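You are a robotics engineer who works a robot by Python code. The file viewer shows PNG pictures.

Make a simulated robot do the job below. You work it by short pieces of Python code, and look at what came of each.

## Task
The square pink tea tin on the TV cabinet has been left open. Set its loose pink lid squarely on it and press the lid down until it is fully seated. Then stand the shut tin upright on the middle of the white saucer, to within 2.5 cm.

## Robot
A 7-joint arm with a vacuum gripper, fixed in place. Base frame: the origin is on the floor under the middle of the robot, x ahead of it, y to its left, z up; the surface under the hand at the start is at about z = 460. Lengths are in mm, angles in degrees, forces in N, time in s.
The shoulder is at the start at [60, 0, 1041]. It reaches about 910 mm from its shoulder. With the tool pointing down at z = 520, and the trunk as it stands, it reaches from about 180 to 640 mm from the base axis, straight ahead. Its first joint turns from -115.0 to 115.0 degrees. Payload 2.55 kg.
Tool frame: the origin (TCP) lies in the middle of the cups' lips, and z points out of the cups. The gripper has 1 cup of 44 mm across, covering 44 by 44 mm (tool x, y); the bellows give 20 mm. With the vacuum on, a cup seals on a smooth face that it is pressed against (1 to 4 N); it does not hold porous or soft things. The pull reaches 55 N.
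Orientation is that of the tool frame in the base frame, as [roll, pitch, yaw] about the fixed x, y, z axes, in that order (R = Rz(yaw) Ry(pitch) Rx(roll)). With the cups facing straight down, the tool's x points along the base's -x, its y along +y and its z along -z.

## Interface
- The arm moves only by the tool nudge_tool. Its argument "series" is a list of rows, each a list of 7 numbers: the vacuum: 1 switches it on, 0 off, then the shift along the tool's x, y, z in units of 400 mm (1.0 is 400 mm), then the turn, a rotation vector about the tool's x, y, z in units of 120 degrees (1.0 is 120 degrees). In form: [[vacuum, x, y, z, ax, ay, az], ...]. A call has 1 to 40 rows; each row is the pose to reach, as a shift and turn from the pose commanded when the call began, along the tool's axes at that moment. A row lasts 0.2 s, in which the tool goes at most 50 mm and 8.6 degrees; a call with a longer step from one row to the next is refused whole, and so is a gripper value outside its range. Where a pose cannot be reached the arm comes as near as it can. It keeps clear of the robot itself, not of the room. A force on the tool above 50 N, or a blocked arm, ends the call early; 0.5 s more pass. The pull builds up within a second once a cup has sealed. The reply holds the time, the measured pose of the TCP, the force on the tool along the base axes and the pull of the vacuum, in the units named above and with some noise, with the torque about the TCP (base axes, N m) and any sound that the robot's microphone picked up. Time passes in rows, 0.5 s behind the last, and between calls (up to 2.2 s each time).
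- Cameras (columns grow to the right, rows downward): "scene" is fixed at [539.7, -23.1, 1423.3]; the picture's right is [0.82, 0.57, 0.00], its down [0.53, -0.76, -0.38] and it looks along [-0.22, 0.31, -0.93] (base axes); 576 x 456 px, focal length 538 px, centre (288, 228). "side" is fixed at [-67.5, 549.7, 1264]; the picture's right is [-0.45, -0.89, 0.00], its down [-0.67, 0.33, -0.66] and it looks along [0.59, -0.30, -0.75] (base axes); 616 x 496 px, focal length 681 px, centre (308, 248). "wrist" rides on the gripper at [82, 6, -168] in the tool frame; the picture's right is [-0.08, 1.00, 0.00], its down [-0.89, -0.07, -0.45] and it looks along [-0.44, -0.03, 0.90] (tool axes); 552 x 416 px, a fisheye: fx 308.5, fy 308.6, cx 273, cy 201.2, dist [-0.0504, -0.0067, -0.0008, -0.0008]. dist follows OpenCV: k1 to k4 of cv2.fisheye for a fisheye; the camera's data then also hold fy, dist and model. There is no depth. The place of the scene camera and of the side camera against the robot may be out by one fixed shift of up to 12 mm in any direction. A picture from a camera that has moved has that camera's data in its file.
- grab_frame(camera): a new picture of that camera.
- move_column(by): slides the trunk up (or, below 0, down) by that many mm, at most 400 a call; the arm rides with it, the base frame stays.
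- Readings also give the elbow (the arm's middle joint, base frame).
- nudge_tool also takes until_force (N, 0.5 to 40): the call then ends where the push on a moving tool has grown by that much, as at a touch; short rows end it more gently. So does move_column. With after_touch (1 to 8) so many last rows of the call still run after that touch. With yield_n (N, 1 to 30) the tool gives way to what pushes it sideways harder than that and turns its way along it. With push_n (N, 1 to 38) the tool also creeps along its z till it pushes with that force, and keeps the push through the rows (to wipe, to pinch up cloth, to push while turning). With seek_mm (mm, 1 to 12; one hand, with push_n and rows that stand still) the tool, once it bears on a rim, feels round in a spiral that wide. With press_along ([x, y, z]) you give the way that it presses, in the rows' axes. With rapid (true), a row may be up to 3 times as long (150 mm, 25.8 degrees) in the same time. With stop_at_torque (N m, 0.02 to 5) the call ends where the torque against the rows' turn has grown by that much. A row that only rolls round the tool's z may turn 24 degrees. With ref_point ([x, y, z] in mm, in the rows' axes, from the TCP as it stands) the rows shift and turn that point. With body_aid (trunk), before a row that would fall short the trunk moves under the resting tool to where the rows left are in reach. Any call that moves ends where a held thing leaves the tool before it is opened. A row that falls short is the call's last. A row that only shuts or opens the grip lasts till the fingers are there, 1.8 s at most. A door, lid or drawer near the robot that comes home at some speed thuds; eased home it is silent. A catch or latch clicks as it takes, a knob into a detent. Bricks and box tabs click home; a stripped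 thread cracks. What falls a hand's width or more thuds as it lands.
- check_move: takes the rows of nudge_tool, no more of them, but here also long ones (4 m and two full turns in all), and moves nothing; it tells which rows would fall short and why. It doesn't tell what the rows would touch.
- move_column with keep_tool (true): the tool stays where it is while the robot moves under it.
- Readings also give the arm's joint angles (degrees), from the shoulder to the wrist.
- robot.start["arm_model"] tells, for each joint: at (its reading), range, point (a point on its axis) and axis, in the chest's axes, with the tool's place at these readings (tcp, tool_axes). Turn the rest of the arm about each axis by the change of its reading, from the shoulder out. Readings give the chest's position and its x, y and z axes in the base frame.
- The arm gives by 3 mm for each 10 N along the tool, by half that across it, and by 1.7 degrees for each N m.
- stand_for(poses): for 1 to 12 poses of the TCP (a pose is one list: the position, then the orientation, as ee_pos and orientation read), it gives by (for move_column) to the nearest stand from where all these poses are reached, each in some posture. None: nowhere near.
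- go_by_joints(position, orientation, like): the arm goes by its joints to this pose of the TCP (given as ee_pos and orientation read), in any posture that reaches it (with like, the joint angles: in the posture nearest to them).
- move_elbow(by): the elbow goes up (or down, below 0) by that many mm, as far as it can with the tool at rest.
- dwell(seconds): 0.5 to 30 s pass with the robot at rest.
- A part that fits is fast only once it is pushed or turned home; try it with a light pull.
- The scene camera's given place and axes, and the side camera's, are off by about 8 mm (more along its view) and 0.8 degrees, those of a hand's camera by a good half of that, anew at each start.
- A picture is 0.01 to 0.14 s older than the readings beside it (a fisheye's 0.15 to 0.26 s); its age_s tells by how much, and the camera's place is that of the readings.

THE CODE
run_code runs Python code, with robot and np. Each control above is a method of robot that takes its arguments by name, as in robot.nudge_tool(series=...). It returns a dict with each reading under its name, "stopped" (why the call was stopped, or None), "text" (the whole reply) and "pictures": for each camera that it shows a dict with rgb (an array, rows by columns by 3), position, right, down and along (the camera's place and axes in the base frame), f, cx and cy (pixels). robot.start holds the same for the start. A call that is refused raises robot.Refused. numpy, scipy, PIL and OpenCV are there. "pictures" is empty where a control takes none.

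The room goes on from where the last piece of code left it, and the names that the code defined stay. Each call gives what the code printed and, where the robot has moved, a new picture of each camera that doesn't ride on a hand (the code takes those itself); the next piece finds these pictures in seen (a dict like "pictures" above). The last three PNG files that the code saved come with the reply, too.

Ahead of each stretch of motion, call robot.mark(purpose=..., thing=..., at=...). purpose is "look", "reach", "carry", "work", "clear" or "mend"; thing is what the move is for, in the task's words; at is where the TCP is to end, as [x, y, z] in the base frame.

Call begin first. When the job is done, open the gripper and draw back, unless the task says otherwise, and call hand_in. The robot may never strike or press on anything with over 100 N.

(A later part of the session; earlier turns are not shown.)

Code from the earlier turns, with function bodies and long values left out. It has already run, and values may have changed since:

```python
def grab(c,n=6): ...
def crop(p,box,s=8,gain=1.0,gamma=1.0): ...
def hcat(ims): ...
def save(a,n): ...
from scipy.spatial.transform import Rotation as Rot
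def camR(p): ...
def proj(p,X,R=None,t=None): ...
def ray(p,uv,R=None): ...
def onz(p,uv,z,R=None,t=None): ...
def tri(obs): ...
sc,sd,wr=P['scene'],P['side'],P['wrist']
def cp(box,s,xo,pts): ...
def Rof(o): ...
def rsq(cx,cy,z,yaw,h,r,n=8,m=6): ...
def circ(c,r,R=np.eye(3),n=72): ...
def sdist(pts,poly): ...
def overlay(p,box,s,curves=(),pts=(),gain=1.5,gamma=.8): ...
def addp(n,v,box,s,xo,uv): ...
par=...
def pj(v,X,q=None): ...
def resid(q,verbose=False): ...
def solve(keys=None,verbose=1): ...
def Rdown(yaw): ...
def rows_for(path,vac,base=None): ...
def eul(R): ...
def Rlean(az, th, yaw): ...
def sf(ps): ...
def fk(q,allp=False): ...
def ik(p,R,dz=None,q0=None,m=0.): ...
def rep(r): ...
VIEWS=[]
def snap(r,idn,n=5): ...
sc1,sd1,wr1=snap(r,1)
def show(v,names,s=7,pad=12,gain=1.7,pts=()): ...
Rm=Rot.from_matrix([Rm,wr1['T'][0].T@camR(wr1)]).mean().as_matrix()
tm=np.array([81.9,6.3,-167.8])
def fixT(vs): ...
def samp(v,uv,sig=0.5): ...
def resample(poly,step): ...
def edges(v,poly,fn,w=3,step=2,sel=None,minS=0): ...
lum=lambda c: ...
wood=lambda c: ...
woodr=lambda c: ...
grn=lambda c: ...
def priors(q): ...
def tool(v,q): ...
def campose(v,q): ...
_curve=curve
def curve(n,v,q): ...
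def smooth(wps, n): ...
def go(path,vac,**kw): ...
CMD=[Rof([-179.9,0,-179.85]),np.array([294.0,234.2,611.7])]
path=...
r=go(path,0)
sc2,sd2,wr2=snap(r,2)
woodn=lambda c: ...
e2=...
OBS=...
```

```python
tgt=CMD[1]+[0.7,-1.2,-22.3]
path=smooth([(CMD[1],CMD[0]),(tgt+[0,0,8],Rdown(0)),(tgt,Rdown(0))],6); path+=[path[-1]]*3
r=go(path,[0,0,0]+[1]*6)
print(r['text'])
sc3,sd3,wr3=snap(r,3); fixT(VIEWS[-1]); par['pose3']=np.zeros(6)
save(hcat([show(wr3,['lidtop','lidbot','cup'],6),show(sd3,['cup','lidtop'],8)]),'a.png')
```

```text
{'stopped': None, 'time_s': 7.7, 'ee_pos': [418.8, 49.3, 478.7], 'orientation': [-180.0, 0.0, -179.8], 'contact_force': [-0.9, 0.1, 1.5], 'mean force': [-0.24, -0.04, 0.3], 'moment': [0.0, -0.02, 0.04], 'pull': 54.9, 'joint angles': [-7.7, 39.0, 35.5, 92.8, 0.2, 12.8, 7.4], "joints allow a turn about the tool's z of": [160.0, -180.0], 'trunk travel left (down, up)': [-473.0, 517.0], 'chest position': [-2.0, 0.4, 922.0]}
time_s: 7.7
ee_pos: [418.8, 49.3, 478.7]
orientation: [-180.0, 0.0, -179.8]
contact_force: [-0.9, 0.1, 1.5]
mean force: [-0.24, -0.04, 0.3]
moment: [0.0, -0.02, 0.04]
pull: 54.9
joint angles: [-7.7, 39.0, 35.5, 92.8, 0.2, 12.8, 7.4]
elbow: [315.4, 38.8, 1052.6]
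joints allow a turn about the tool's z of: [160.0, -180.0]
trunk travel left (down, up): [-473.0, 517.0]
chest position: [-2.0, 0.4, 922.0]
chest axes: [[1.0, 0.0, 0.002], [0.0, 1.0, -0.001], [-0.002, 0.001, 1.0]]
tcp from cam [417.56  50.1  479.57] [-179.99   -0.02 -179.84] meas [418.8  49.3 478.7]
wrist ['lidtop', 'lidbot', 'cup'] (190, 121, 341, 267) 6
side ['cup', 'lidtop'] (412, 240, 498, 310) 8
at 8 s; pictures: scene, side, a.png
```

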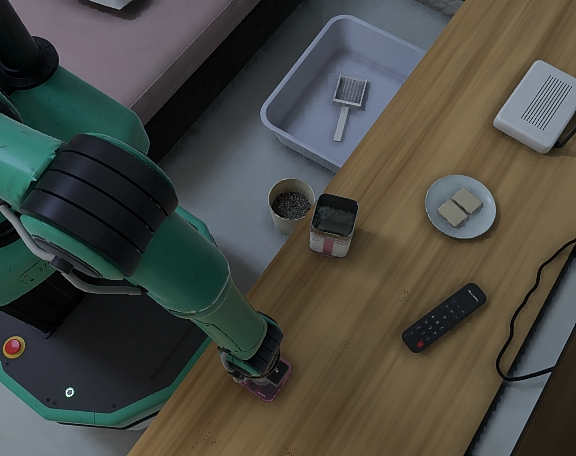

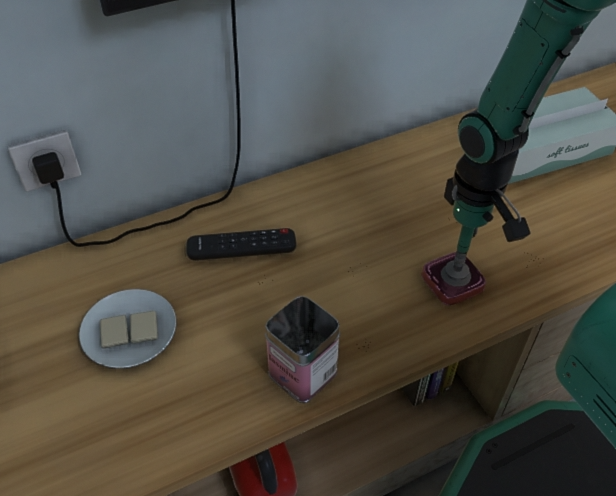

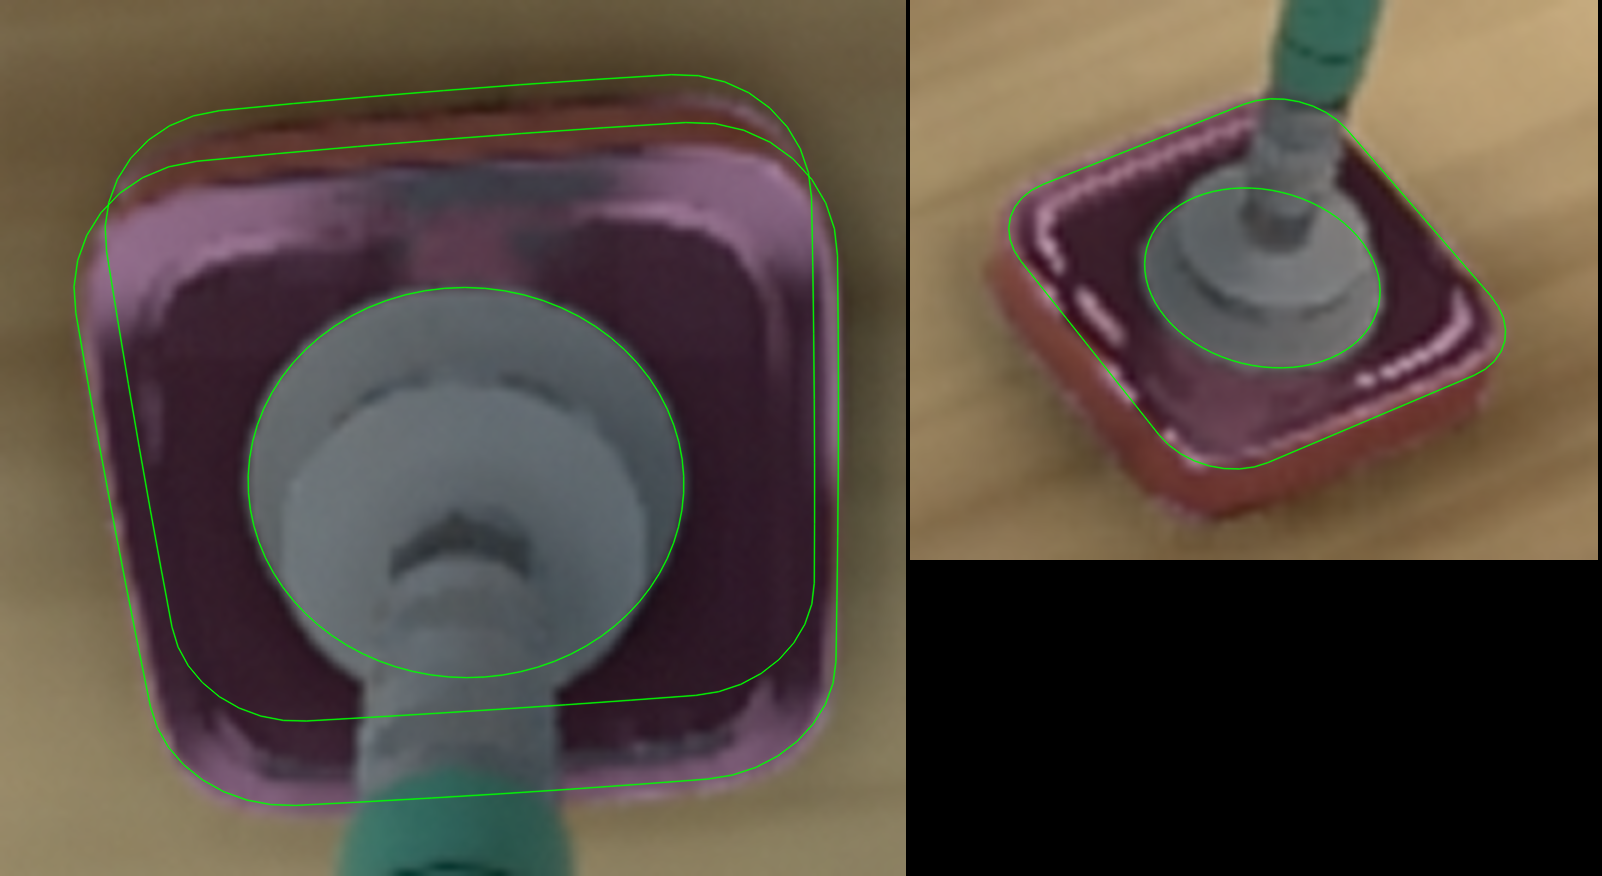

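```python
robot.mark(purpose='carry',thing='pink lid',at=[379,328,592])
yaw=19.65
path=smooth([(CMD[1],CMD[0]),(CMD[1]+[0,0,110],Rdown(0)),(np.array([411,120,625.]),Rdown(yaw)),(np.array([393,240,618.]),Rdown(yaw))],14); path+=[path[-1]]*2
r=go(path,1)
sc4,sd4,wr4=snap(r,4); fixT(VIEWS[-1]); par['pose4']=np.zeros(6)
par['held']=np.array([0,0,0.5,0,0,0.])
def heldpose(v,q,key='held'):
    R,t=tool(v,q); h=q[v.get('held',key)]; Rb=R@Rdown(0).T
    return Rb@Rot.from_rotvec(np.radians(h[3:])).as_matrix(), t+Rb@[h[0],h[1],-h[2]]
def curve(n,v,q):
    if n=='cup':
        R,t=tool(v,q); return circ(t,22.2,R)
    if n in('htop','hbot'):
        R,t=heldpose(v,q); l=q['lid']
        c=rsq(0,0,0,0,l[4],l[5]) if n=='htop' else rsq(0,0,q['table'][0]-l[2],0,l[4]+.3,l[5])
        return c@R.T+t
    return _curve(n,v,q)
save(show(wr4,['htop','hbot','rim','tinbot'],5),'a.png')
save(hcat([show(sc4,['htop','hbot','rim'],7),show(sd4,['htop','hbot','cup','rim'],6)]),'b.png')
```

```text
{'stopped': None, 'time_s': 11.1, 'ee_pos': [393.3, 237.0, 621.3], 'orientation': [179.7, -0.3, -160.5], 'contact_force': [0.4, 0.9, 0.4], 'mean force': [-0.46, 0.11, 0.27], 'moment': [0.04, -0.01, 0.02], 'pull': 55.1, 'joint angles': [-35.1, 24.2, 26.3, 96.4, 0.8, 33.3, 14.9], "joints allow a turn about the tool's z of": [150.0, -180.0], 'trunk travel left (down, up)': [-473.0, 517.0], 'chest position': [-2.8, 1.7, 921.2]}
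tcp from cam [391.9  237.37 620.11] [ 179.63   -0.32 -160.6 ] meas [393.3 237.  621.3]
wrist ['htop', 'hbot', 'rim', 'tinbot'] (188, 102, 434, 266) 5
scene ['htop', 'hbot', 'rim'] (274, 181, 370, 292) 7
side ['htop', 'hbot', 'cup', 'rim'] (255, 229, 412, 367) 6
at 11 s; pictures: scene, side, a.png, b.png
```

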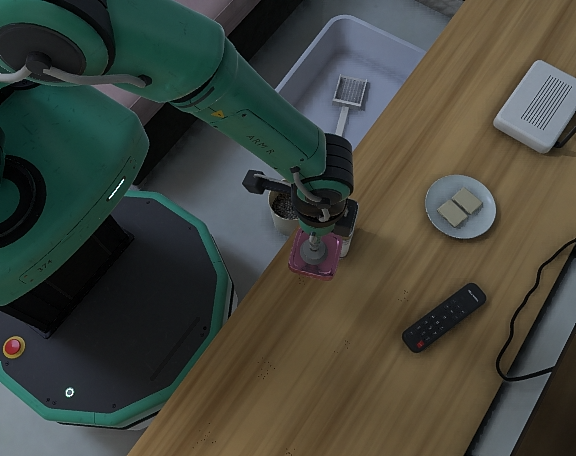

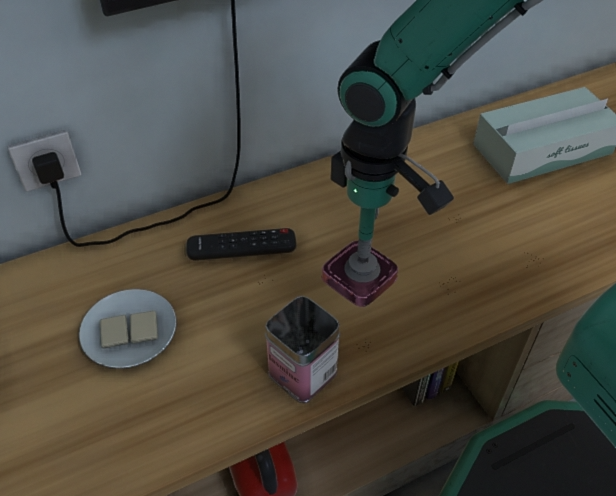

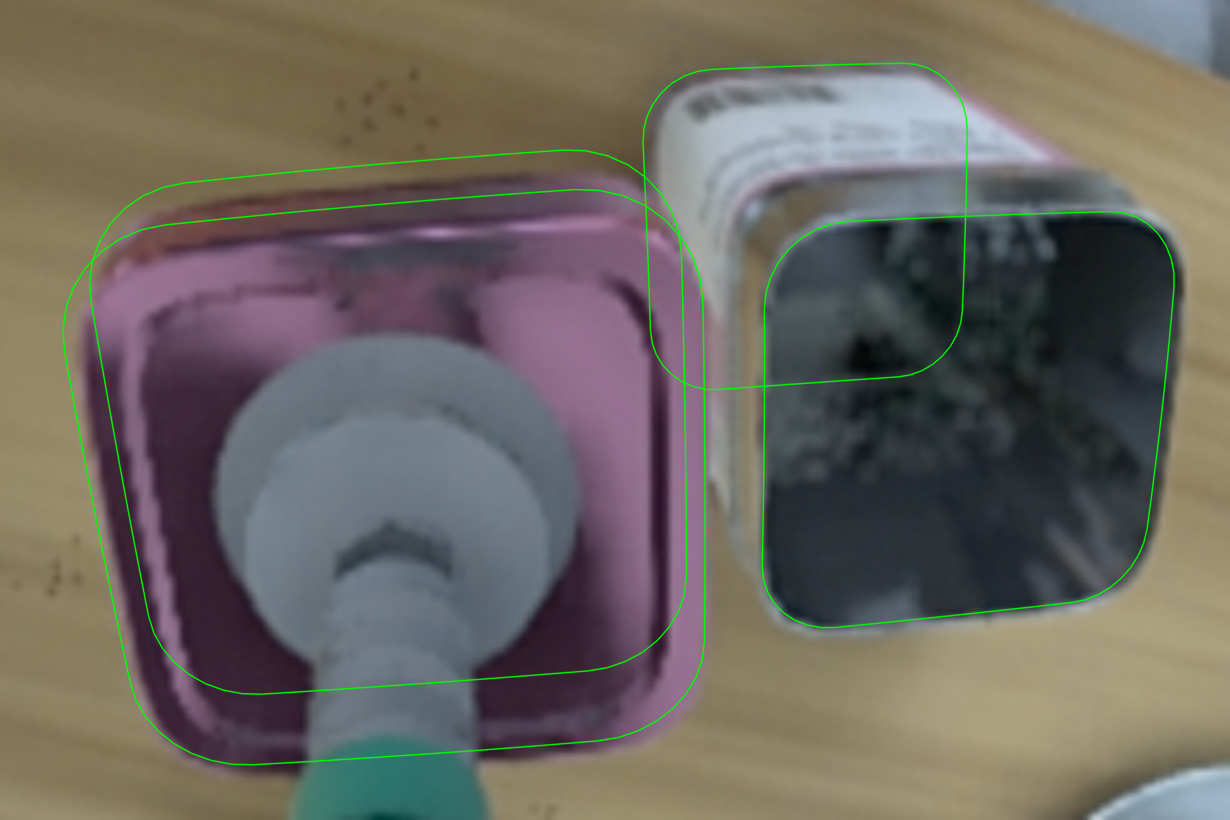

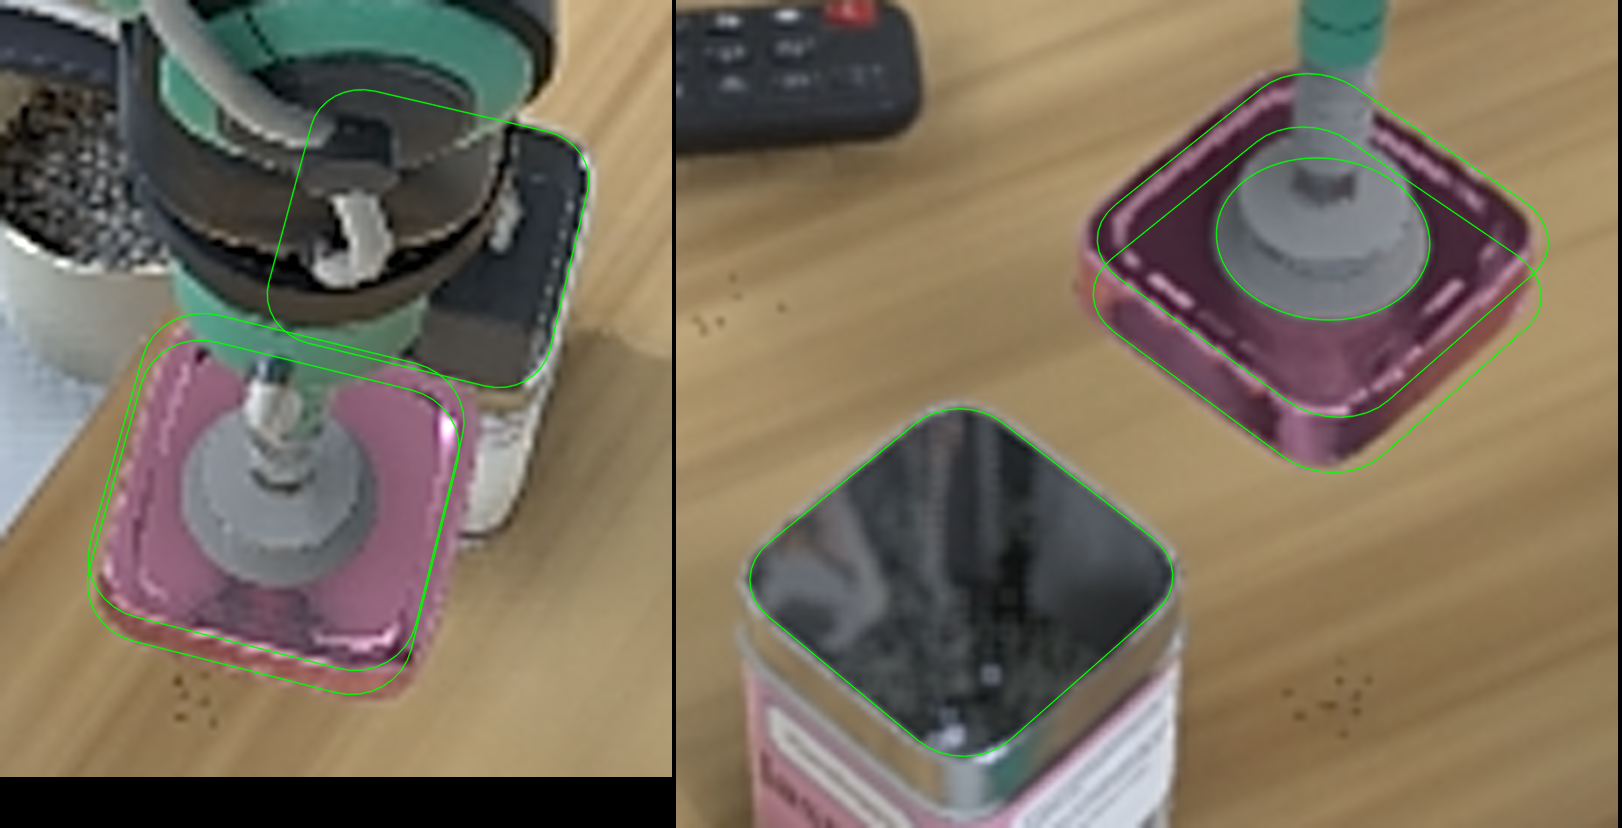

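```python
e4=edges(wr4,pj(wr4,curve('rim',wr4,par)),lum,w=3,minS=3)
save(overlay(wr4,(195,125,435,265),7,[],[e4],1.8),'a.png')
save(hcat([crop(sc4,(280,218,350,288),11,1.6,.8),crop(sd4,(314,232,406,314),10,1.6,.8)]),'b.png')
```

```text
at 11 s; pictures: a.png, b.png
```

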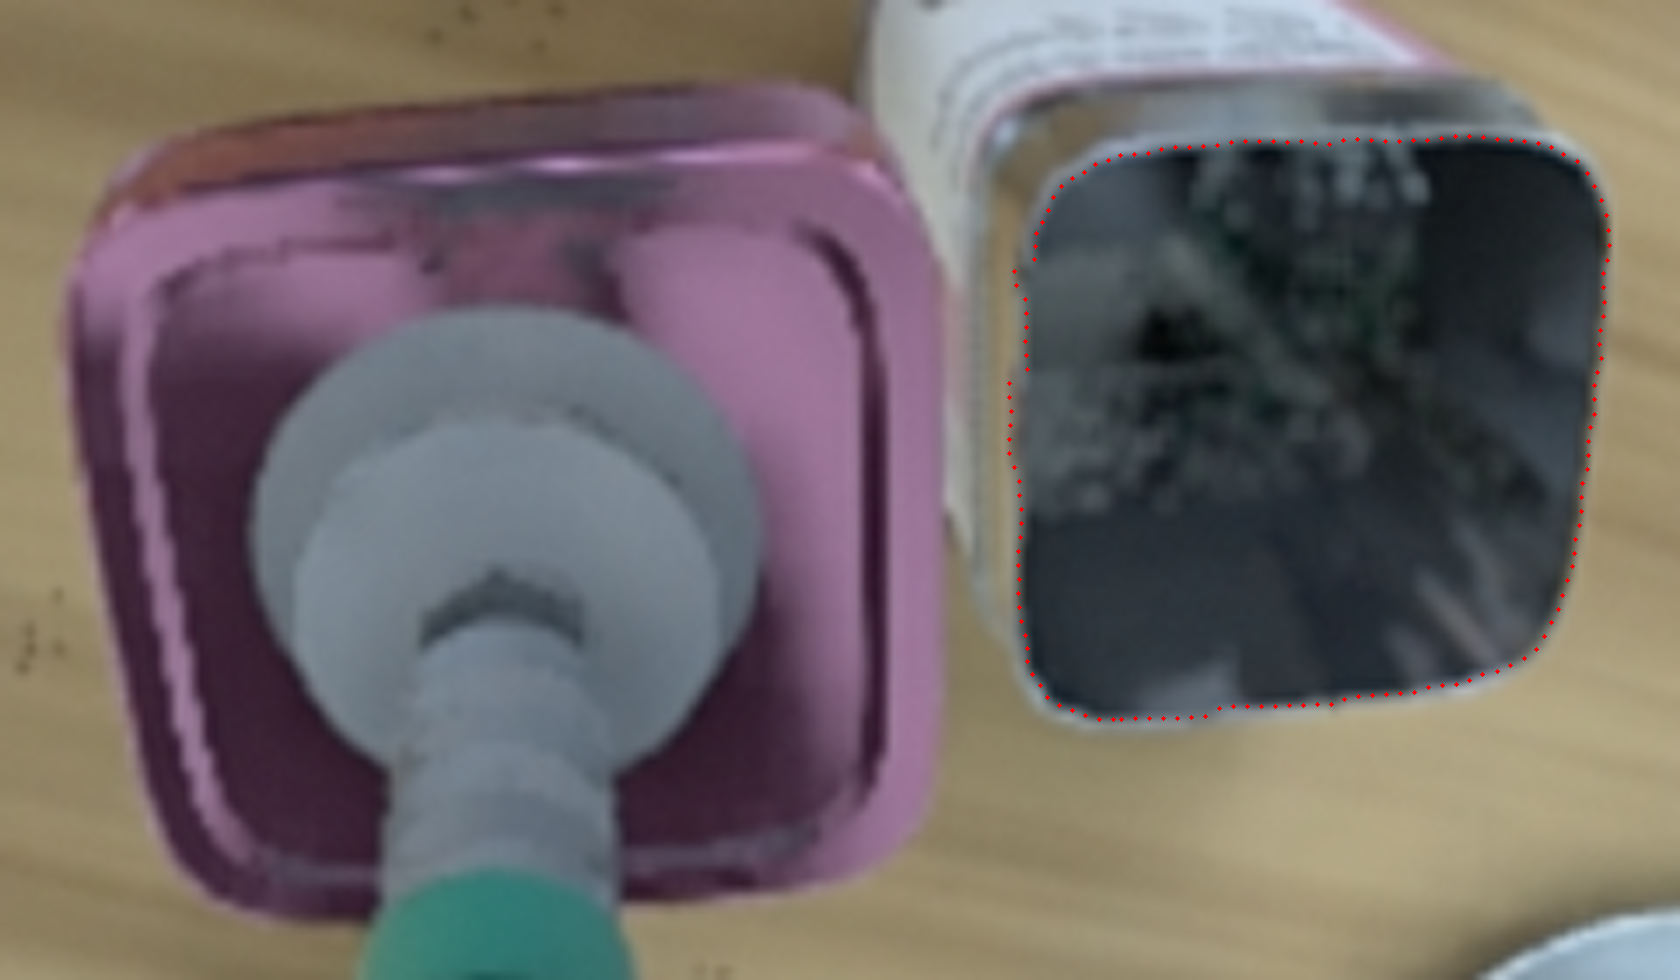

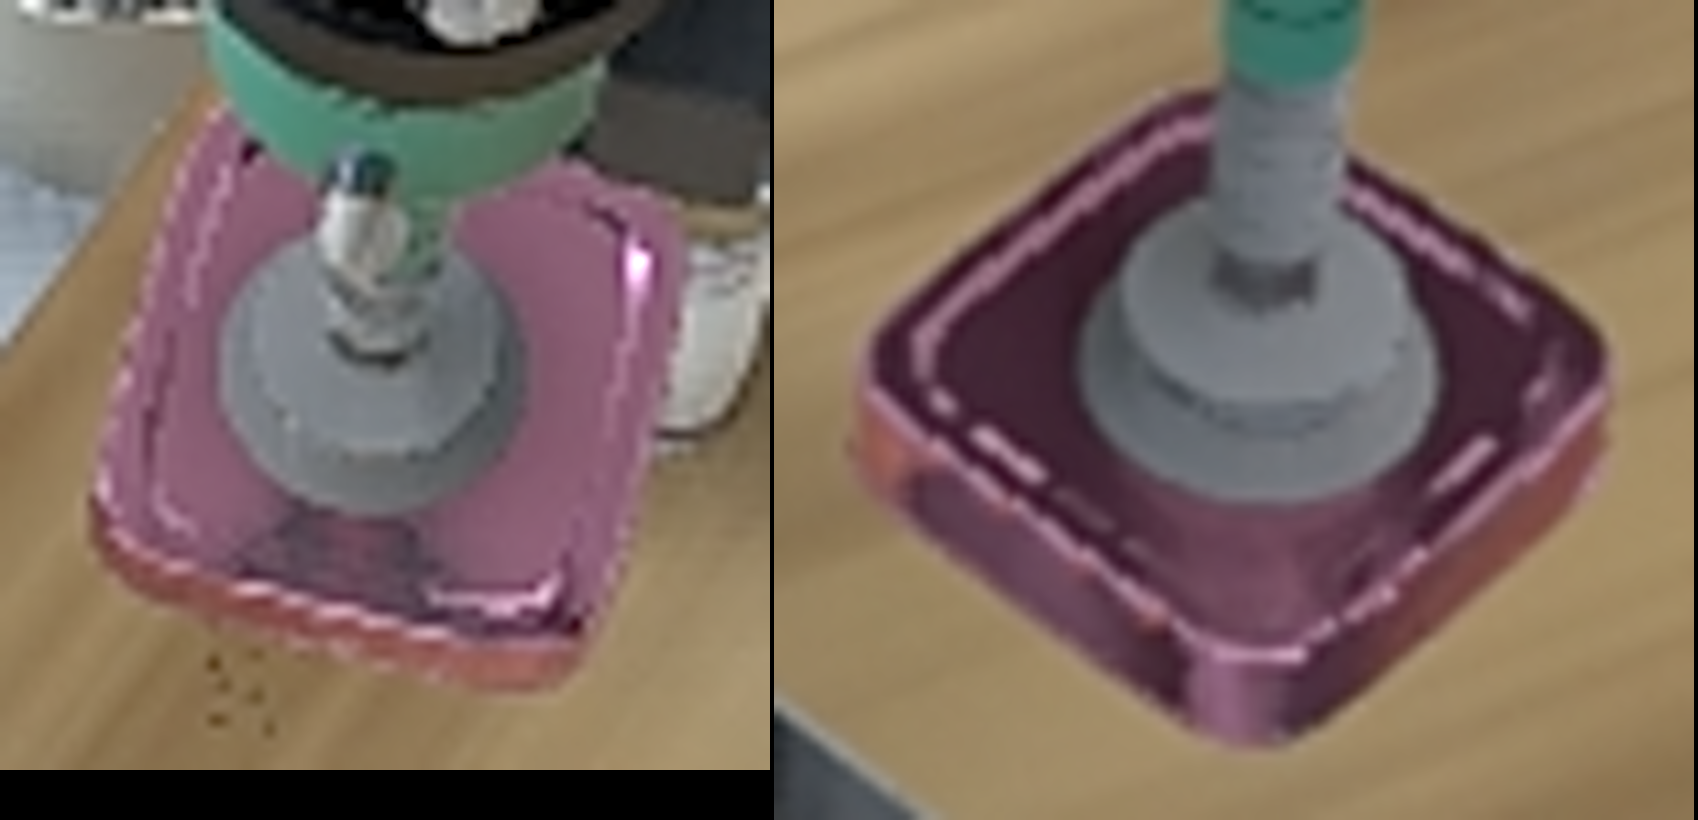

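```python
def priors(q):
    r=[q['scene']/[5,5,8,.5,.5,.5],q['side']/[5,5,8,.5,.5,.5],q['wrist']/[3,3,4,.3,.3,.3],q['common']/5,(q['table']-460)/6,(q['tinb']-2)/1]
    for k in q:
        if k.startswith('pose'): r.append(q[k]/[.5,.5,.5,.1,.1,.1])
        if k.startswith('held'): r.append(q[k]/[5,5,5,2,2,3])
    return r
def fixT(vs):
    w=vs[2]; R=camR(w)@Rm.T; t=w['position']-R@tm
    for v in vs:
        v['Tm']=v.get('Tm',v['T']); v['T']=(Rot.from_matrix([R,v['Tm'][0]]).mean().as_matrix(),(t+v['Tm'][1])/2)
    print('tcp',vs[0]['T'][1],np.array(eul(vs[0]['T'][0])))
allv=[[sc,sd,wr]]+VIEWS
tm=np.mean([v[2]['Tm'][0].T@(v[2]['position']-v[2]['Tm'][1]) for v in allv]+[[82,6,-168]]*3,0); print(tm)
Rm=Rot.from_matrix([v[2]['Tm'][0].T@camR(v[2]) for v in allv]).mean().as_matrix()
for v in allv: fixT(v)
e4=e4[e4[:,0]>195+1017/7]
OBS+=[(wr4,'rim',e4),
(wr4,'htop',cp((195,125),7,0,[(62,300),(62,380),(80,510),(108,660),(140,800),(185,888),(260,922),(340,924),(660,908),(780,895),(870,872),(925,810),(942,700),(944,560),(944,420),(943,300),(905,195),(800,152),(700,156),(570,163),(430,172),(250,190),(125,215)])),
(wr4,'hbot',cp((195,125),7,0,[(150,152),(220,125),(340,110),(500,95),(650,85),(770,81),(845,102)])),
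(wr4,'cup',cp((195,125),7,0,[(249,520),(275,430),(340,355),(420,316),(505,304),(600,320),(680,365),(740,440),(762,530),(750,600)])),
(sc4,'htop',cp((280,218),11,0,[(205,120),(165,230),(125,370),(95,490),(130,555),(250,590),(380,622),(520,650),(585,625),(625,500),(660,370),(688,240),(655,185),(590,162)])),
(sc4,'hbot',cp((280,218),11,0,[(92,545),(140,598),(250,630),(380,664),(510,691),(565,678)])),
(sc4,'cup',cp((280,218),11,0,[(217,365),(240,445),(300,498),(372,515),(450,495),(505,445),(527,370),(505,295),(245,280)])),
(sd4,'htop',cp((314,232),10,774,[(1190,90),(1100,148),(1000,230),(900,315),(862,370),(900,425),(1000,497),(1100,575),(1180,632),(1250,657),(1330,628),(1420,565),(1520,478),(1595,405),(1611,360),(1570,305),(1470,232),(1380,167)])),
(sd4,'hbot',cp((314,232),10,774,[(850,455),(900,520),(1000,595),(1100,670),(1190,732),(1250,748),(1320,727),(1420,645),(1520,560),(1595,485)])),
(sd4,'cup',cp((314,232),10,774,[(1080,365),(1105,432),(1180,485),(1270,503),(1360,485),(1420,437),(1440,375)]))]
solve()
print(tool(wr4,par)[1],CMD[1]); R,t=heldpose(wr4,par); print('lid now',t,np.array(eul(R)))
save(show(wr4,['htop','hbot','rim','tinbot','cup'],5),'a.png')
save(hcat([show(sc4,['htop','hbot','cup'],8),show(sd4,['htop','hbot','cup','rim'],6)]),'b.png')
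```

```text
[  82.33    6.57 -167.83]
tcp [293.91 234.43 732.17] [-179.95   -0.01 -179.84]
tcp [294.43 233.8  611.57] [-179.85    0.02 -179.81]
tcp [418.43  51.41 499.57] [-179.87   -0.1  -179.84]
tcp [418.41  49.61 479.13] [-180.     -0.01 -179.79]
tcp [392.85 237.17 620.7 ] [ 179.66   -0.3  -160.52]
scene  lidtop 12 mean 0.23 rms 0.42
side  lidtop 12 mean -0.04 rms 0.25
side  lidbot 7 mean -0.17 rms 0.41
wrist  lidtop 12 mean -0.36 rms 0.42
wrist  lidbot 6 mean -0.33 rms 0.60
scene  cup 9 mean -0.10 rms 0.25
side  cup 9 mean -0.05 rms 0.16
wrist  cup 11 mean -0.12 rms 0.35
scene  saucer 12 mean -0.08 rms 0.28
side  saucer 14 mean -0.02 rms 0.37
wrist  saucer 10 mean 0.37 rms 0.79
side  tinbot 7 mean -0.18 rms 0.37
scene  tinbot 5 mean -0.19 rms 0.39
wrist  tinbot 4 mean 0.18 rms 0.22
scene  rim 73 mean -0.02 rms 0.27
side  rim 95 mean 0.05 rms 0.22
wrist  rim 100 mean -0.09 rms 0.35
wrist 1 rim 126 mean -0.10 rms 0.32
scene 1 cup 9 mean 0.35 rms 0.40
side 1 cup 7 mean 0.07 rms 0.13
wrist 2 lidtop 73 mean 0.03 rms 0.43
wrist 2 lidtop 6 mean -0.17 rms 0.32
wrist 2 lidbot 6 mean 0.33 rms 0.42
wrist 1 lidtop 12 mean 0.10 rms 0.32
wrist 1 lidbot 6 mean -0.09 rms 0.23
wrist 2 tinbot 7 mean 0.20 rms 0.40
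side 2 cup 7 mean 0.33 rms 0.37
scene 2 cup 4 mean -0.11 rms 0.54
wrist 4 rim 138 mean 0.13 rms 0.44
wrist 4 htop 23 mean -0.10 rms 0.36
wrist 4 hbot 7 mean 0.24 rms 0.44
wrist 4 cup 10 mean 0.21 rms 0.34
scene 4 htop 14 mean 0.11 rms 0.43
scene 4 hbot 6 mean 0.20 rms 0.27
scene 4 cup 9 mean 0.10 rms 0.12
side 4 htop 18 mean -0.11 rms 0.41
side 4 hbot 10 mean -0.04 rms 0.35
side 4 cup 7 mean 0.03 rms 0.23
scene [-4.62 -4.92  7.89  0.12 -0.27  0.73] +- [3.51 3.65 4.03 0.13 0.15 0.13]
side [-0.   -6.07 -1.65  0.31  0.24 -0.11] +- [3.22 3.8  3.92 0.1  0.1  0.14]
wrist [ 3.28 -2.33  0.55 -0.08  0.08  0.17] +- [0.34 0.38 0.48 0.12 0.1  0.14]
common [-3.49  0.25  3.18] +- [3.54 3.22 3.9 ]
tin [378.84 328.25 573.35  19.43  35.14  13.48] +- [0.49 0.39 0.58 0.27 0.1  0.37]
lid [419.39  50.64 478.9   -0.14  37.42  13.82] +- [0.49 0.44 0.67 0.24 0.1  0.26]
table [461.03] +- [0.7]
saucer [550.98 520.3  474.17  68.15] +- [1.15 0.94 1.28 0.21]
tinb [2.39] +- [0.29]
red [616.61 243.11 479.9 ] +- [1.13 0.89 1.52]
logo [652.1  372.9  477.78] +- [1.31 1.02 1.63]
b1 [537.52 563.14 469.48] +- [1.44 1.18 1.83]
b2 [582.98 552.13 471.82] +- [1.48 1.19 1.77]
b3 [517.02 489.16 470.98] +- [1.28 0.99 1.68]
b4 [562.11 476.81 471.49] +- [1.33 1.02 1.68]
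led [  83.9  -193.17  257.83] +- [1.75 2.   3.77]
pose0 [-0.14 -0.32 -0.26 -0.01  0.09 -0.06] +- [0.35 0.35 0.42 0.07 0.08 0.07]
pose1 [-0.08  0.15  0.61  0.    0.   -0.09] +- [0.32 0.32 0.41 0.07 0.08 0.08]
pose2 [ 0.25  0.32  0.59  0.11 -0.07  0.1 ] +- [0.43 0.42 0.52 0.1  0.1  0.08]
pose3 [-0. -0. -0. -0.  0. -0.] +- [0.5 0.5 0.5 0.1 0.1 0.1]
pose4 [-0.   -0.16 -1.43 -0.08 -0.05  0.03] +- [0.31 0.31 0.45 0.09 0.1  0.09]
held [ 3.15  0.77  0.52 -0.12  1.34 -0.49] +- [0.17 0.12 0.35 0.36 0.32 0.27]
[392.85 237.01 619.26] [393. 240. 618.]
lid now [395.56 238.79 618.74] [ 0.12  1.62 19.02]
wrist ['htop', 'hbot', 'rim', 'tinbot', 'cup'] (190, 102, 436, 269) 5
scene ['htop', 'hbot', 'cup'] (276, 214, 354, 293) 8
side ['htop', 'hbot', 'cup', 'rim'] (255, 229, 409, 366) 6
at 11 s; pictures: a.png, b.png
```

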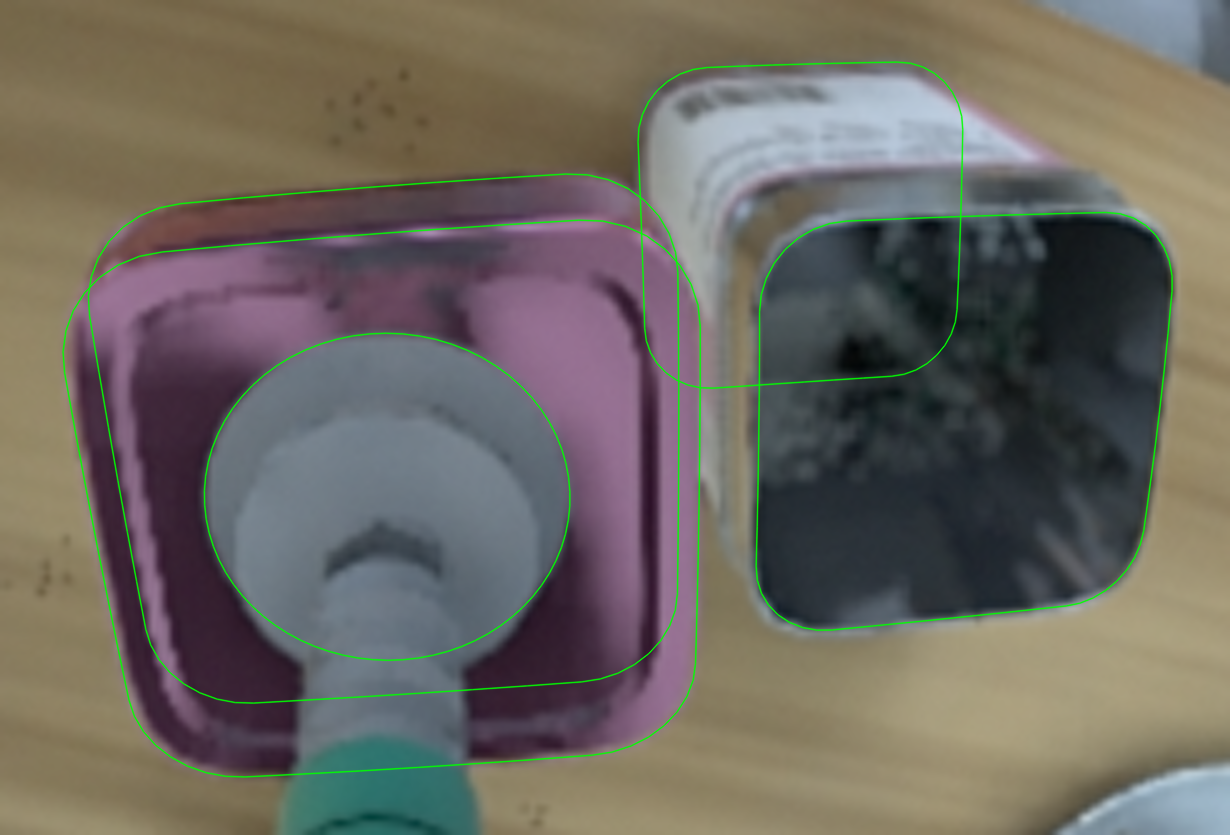

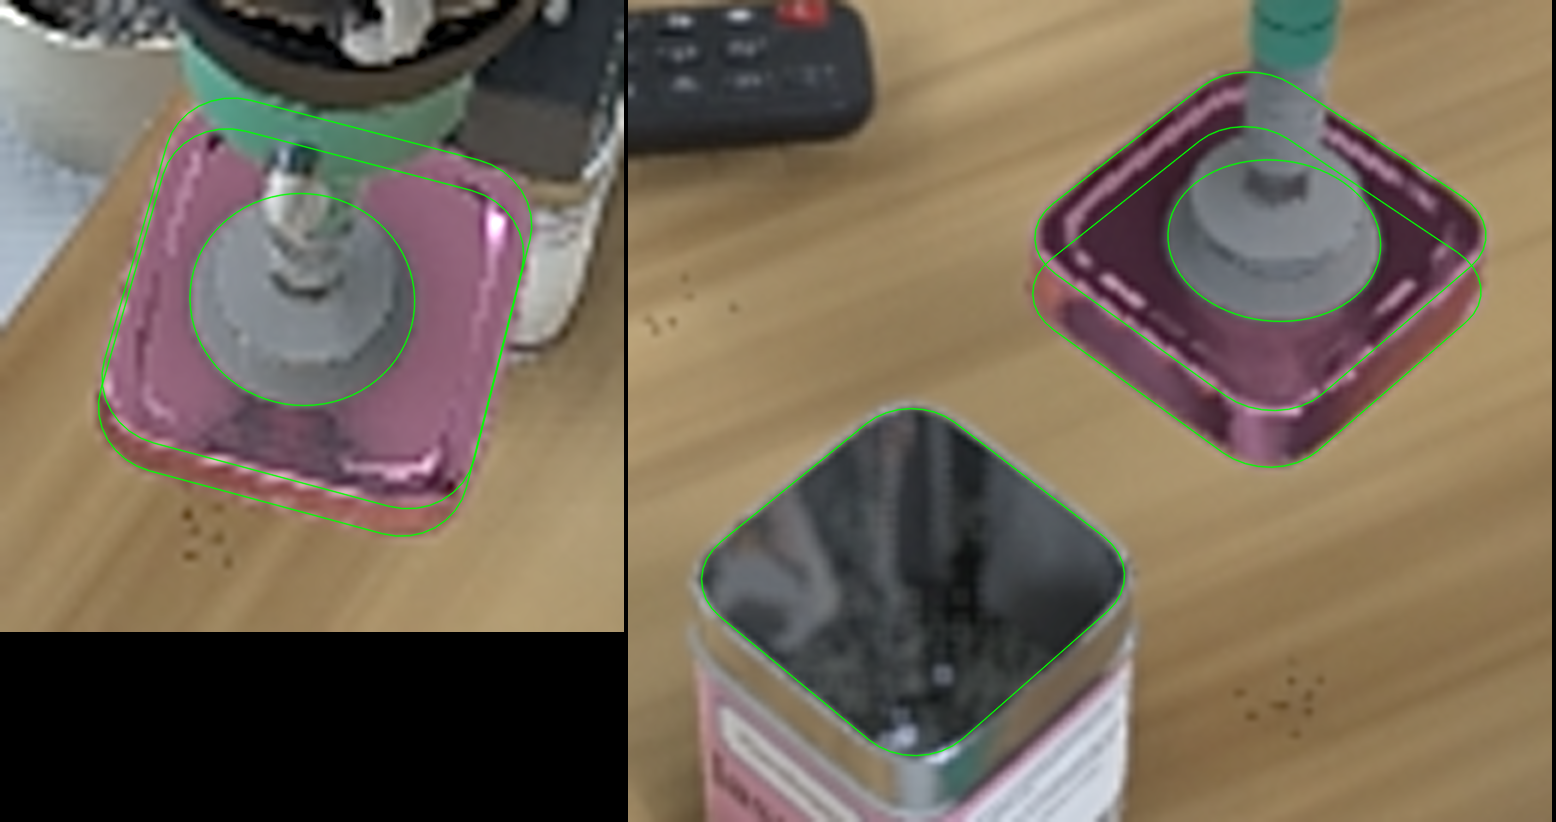

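```python
Rl=Rot.from_euler('z',20.0,degrees=True).as_matrix()@Rot.from_euler('y',-0.7,degrees=True).as_matrix()@Rdown(0)
tgt=np.array([376.2,328.0,597.5])
path=smooth([(CMD[1],CMD[0]),(np.array([378,318,616.]),Rl),(tgt,Rl)],9); path+=[path[-1]]*2
r=go(path,1)
sc5,sd5,wr5=snap(r,5); fixT(VIEWS[-1]); par['pose5']=np.zeros(6)
save(hcat([show(wr5,['htop','hbot','rim','tinbot'],5),crop(wr5,(190,85,345,270),5,1.8,.8)]),'a.png')
save(hcat([show(sc5,['htop','hbot','rim','tinbot','cup'],8),show(sd5,['htop','hbot','cup','rim'],8)]),'b.png')
save(hcat([crop(sc5,(300,180,375,265),10,1.6,.8),crop(sd5,(252,268,348,372),9,1.6,.8)]),'c.png')
```

```text
{'stopped': None, 'time_s': 13.4, 'ee_pos': [375.0, 325.4, 598.5], 'orientation': [180.0, 0.9, -160.0], 'contact_force': [-0.1, -0.6, 0.2], 'mean force': [0.02, 0.11, -0.21], 'moment': [-0.02, 0.0, 0.0], 'pull': 54.6, 'joint angles': [-45.9, 33.2, 24.5, 86.7, -0.4, 34.8, 26.2], "joints allow a turn about the tool's z of": [140.0, -190.0], 'trunk travel left (down, up)': [-473.0, 517.0], 'chest position': [-2.8, 1.5, 921.2]}
tcp [374.84 325.68 598.48] [ 179.97    0.86 -160.  ]
wrist ['htop', 'hbot', 'rim', 'tinbot'] (190, 95, 342, 269) 5
scene ['htop', 'hbot', 'rim', 'tinbot', 'cup'] (296, 173, 372, 271) 8
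side ['htop', 'hbot', 'cup', 'rim'] (252, 271, 354, 366) 8
at 13 s; pictures: scene, side, a.png, b.png, c.png
```

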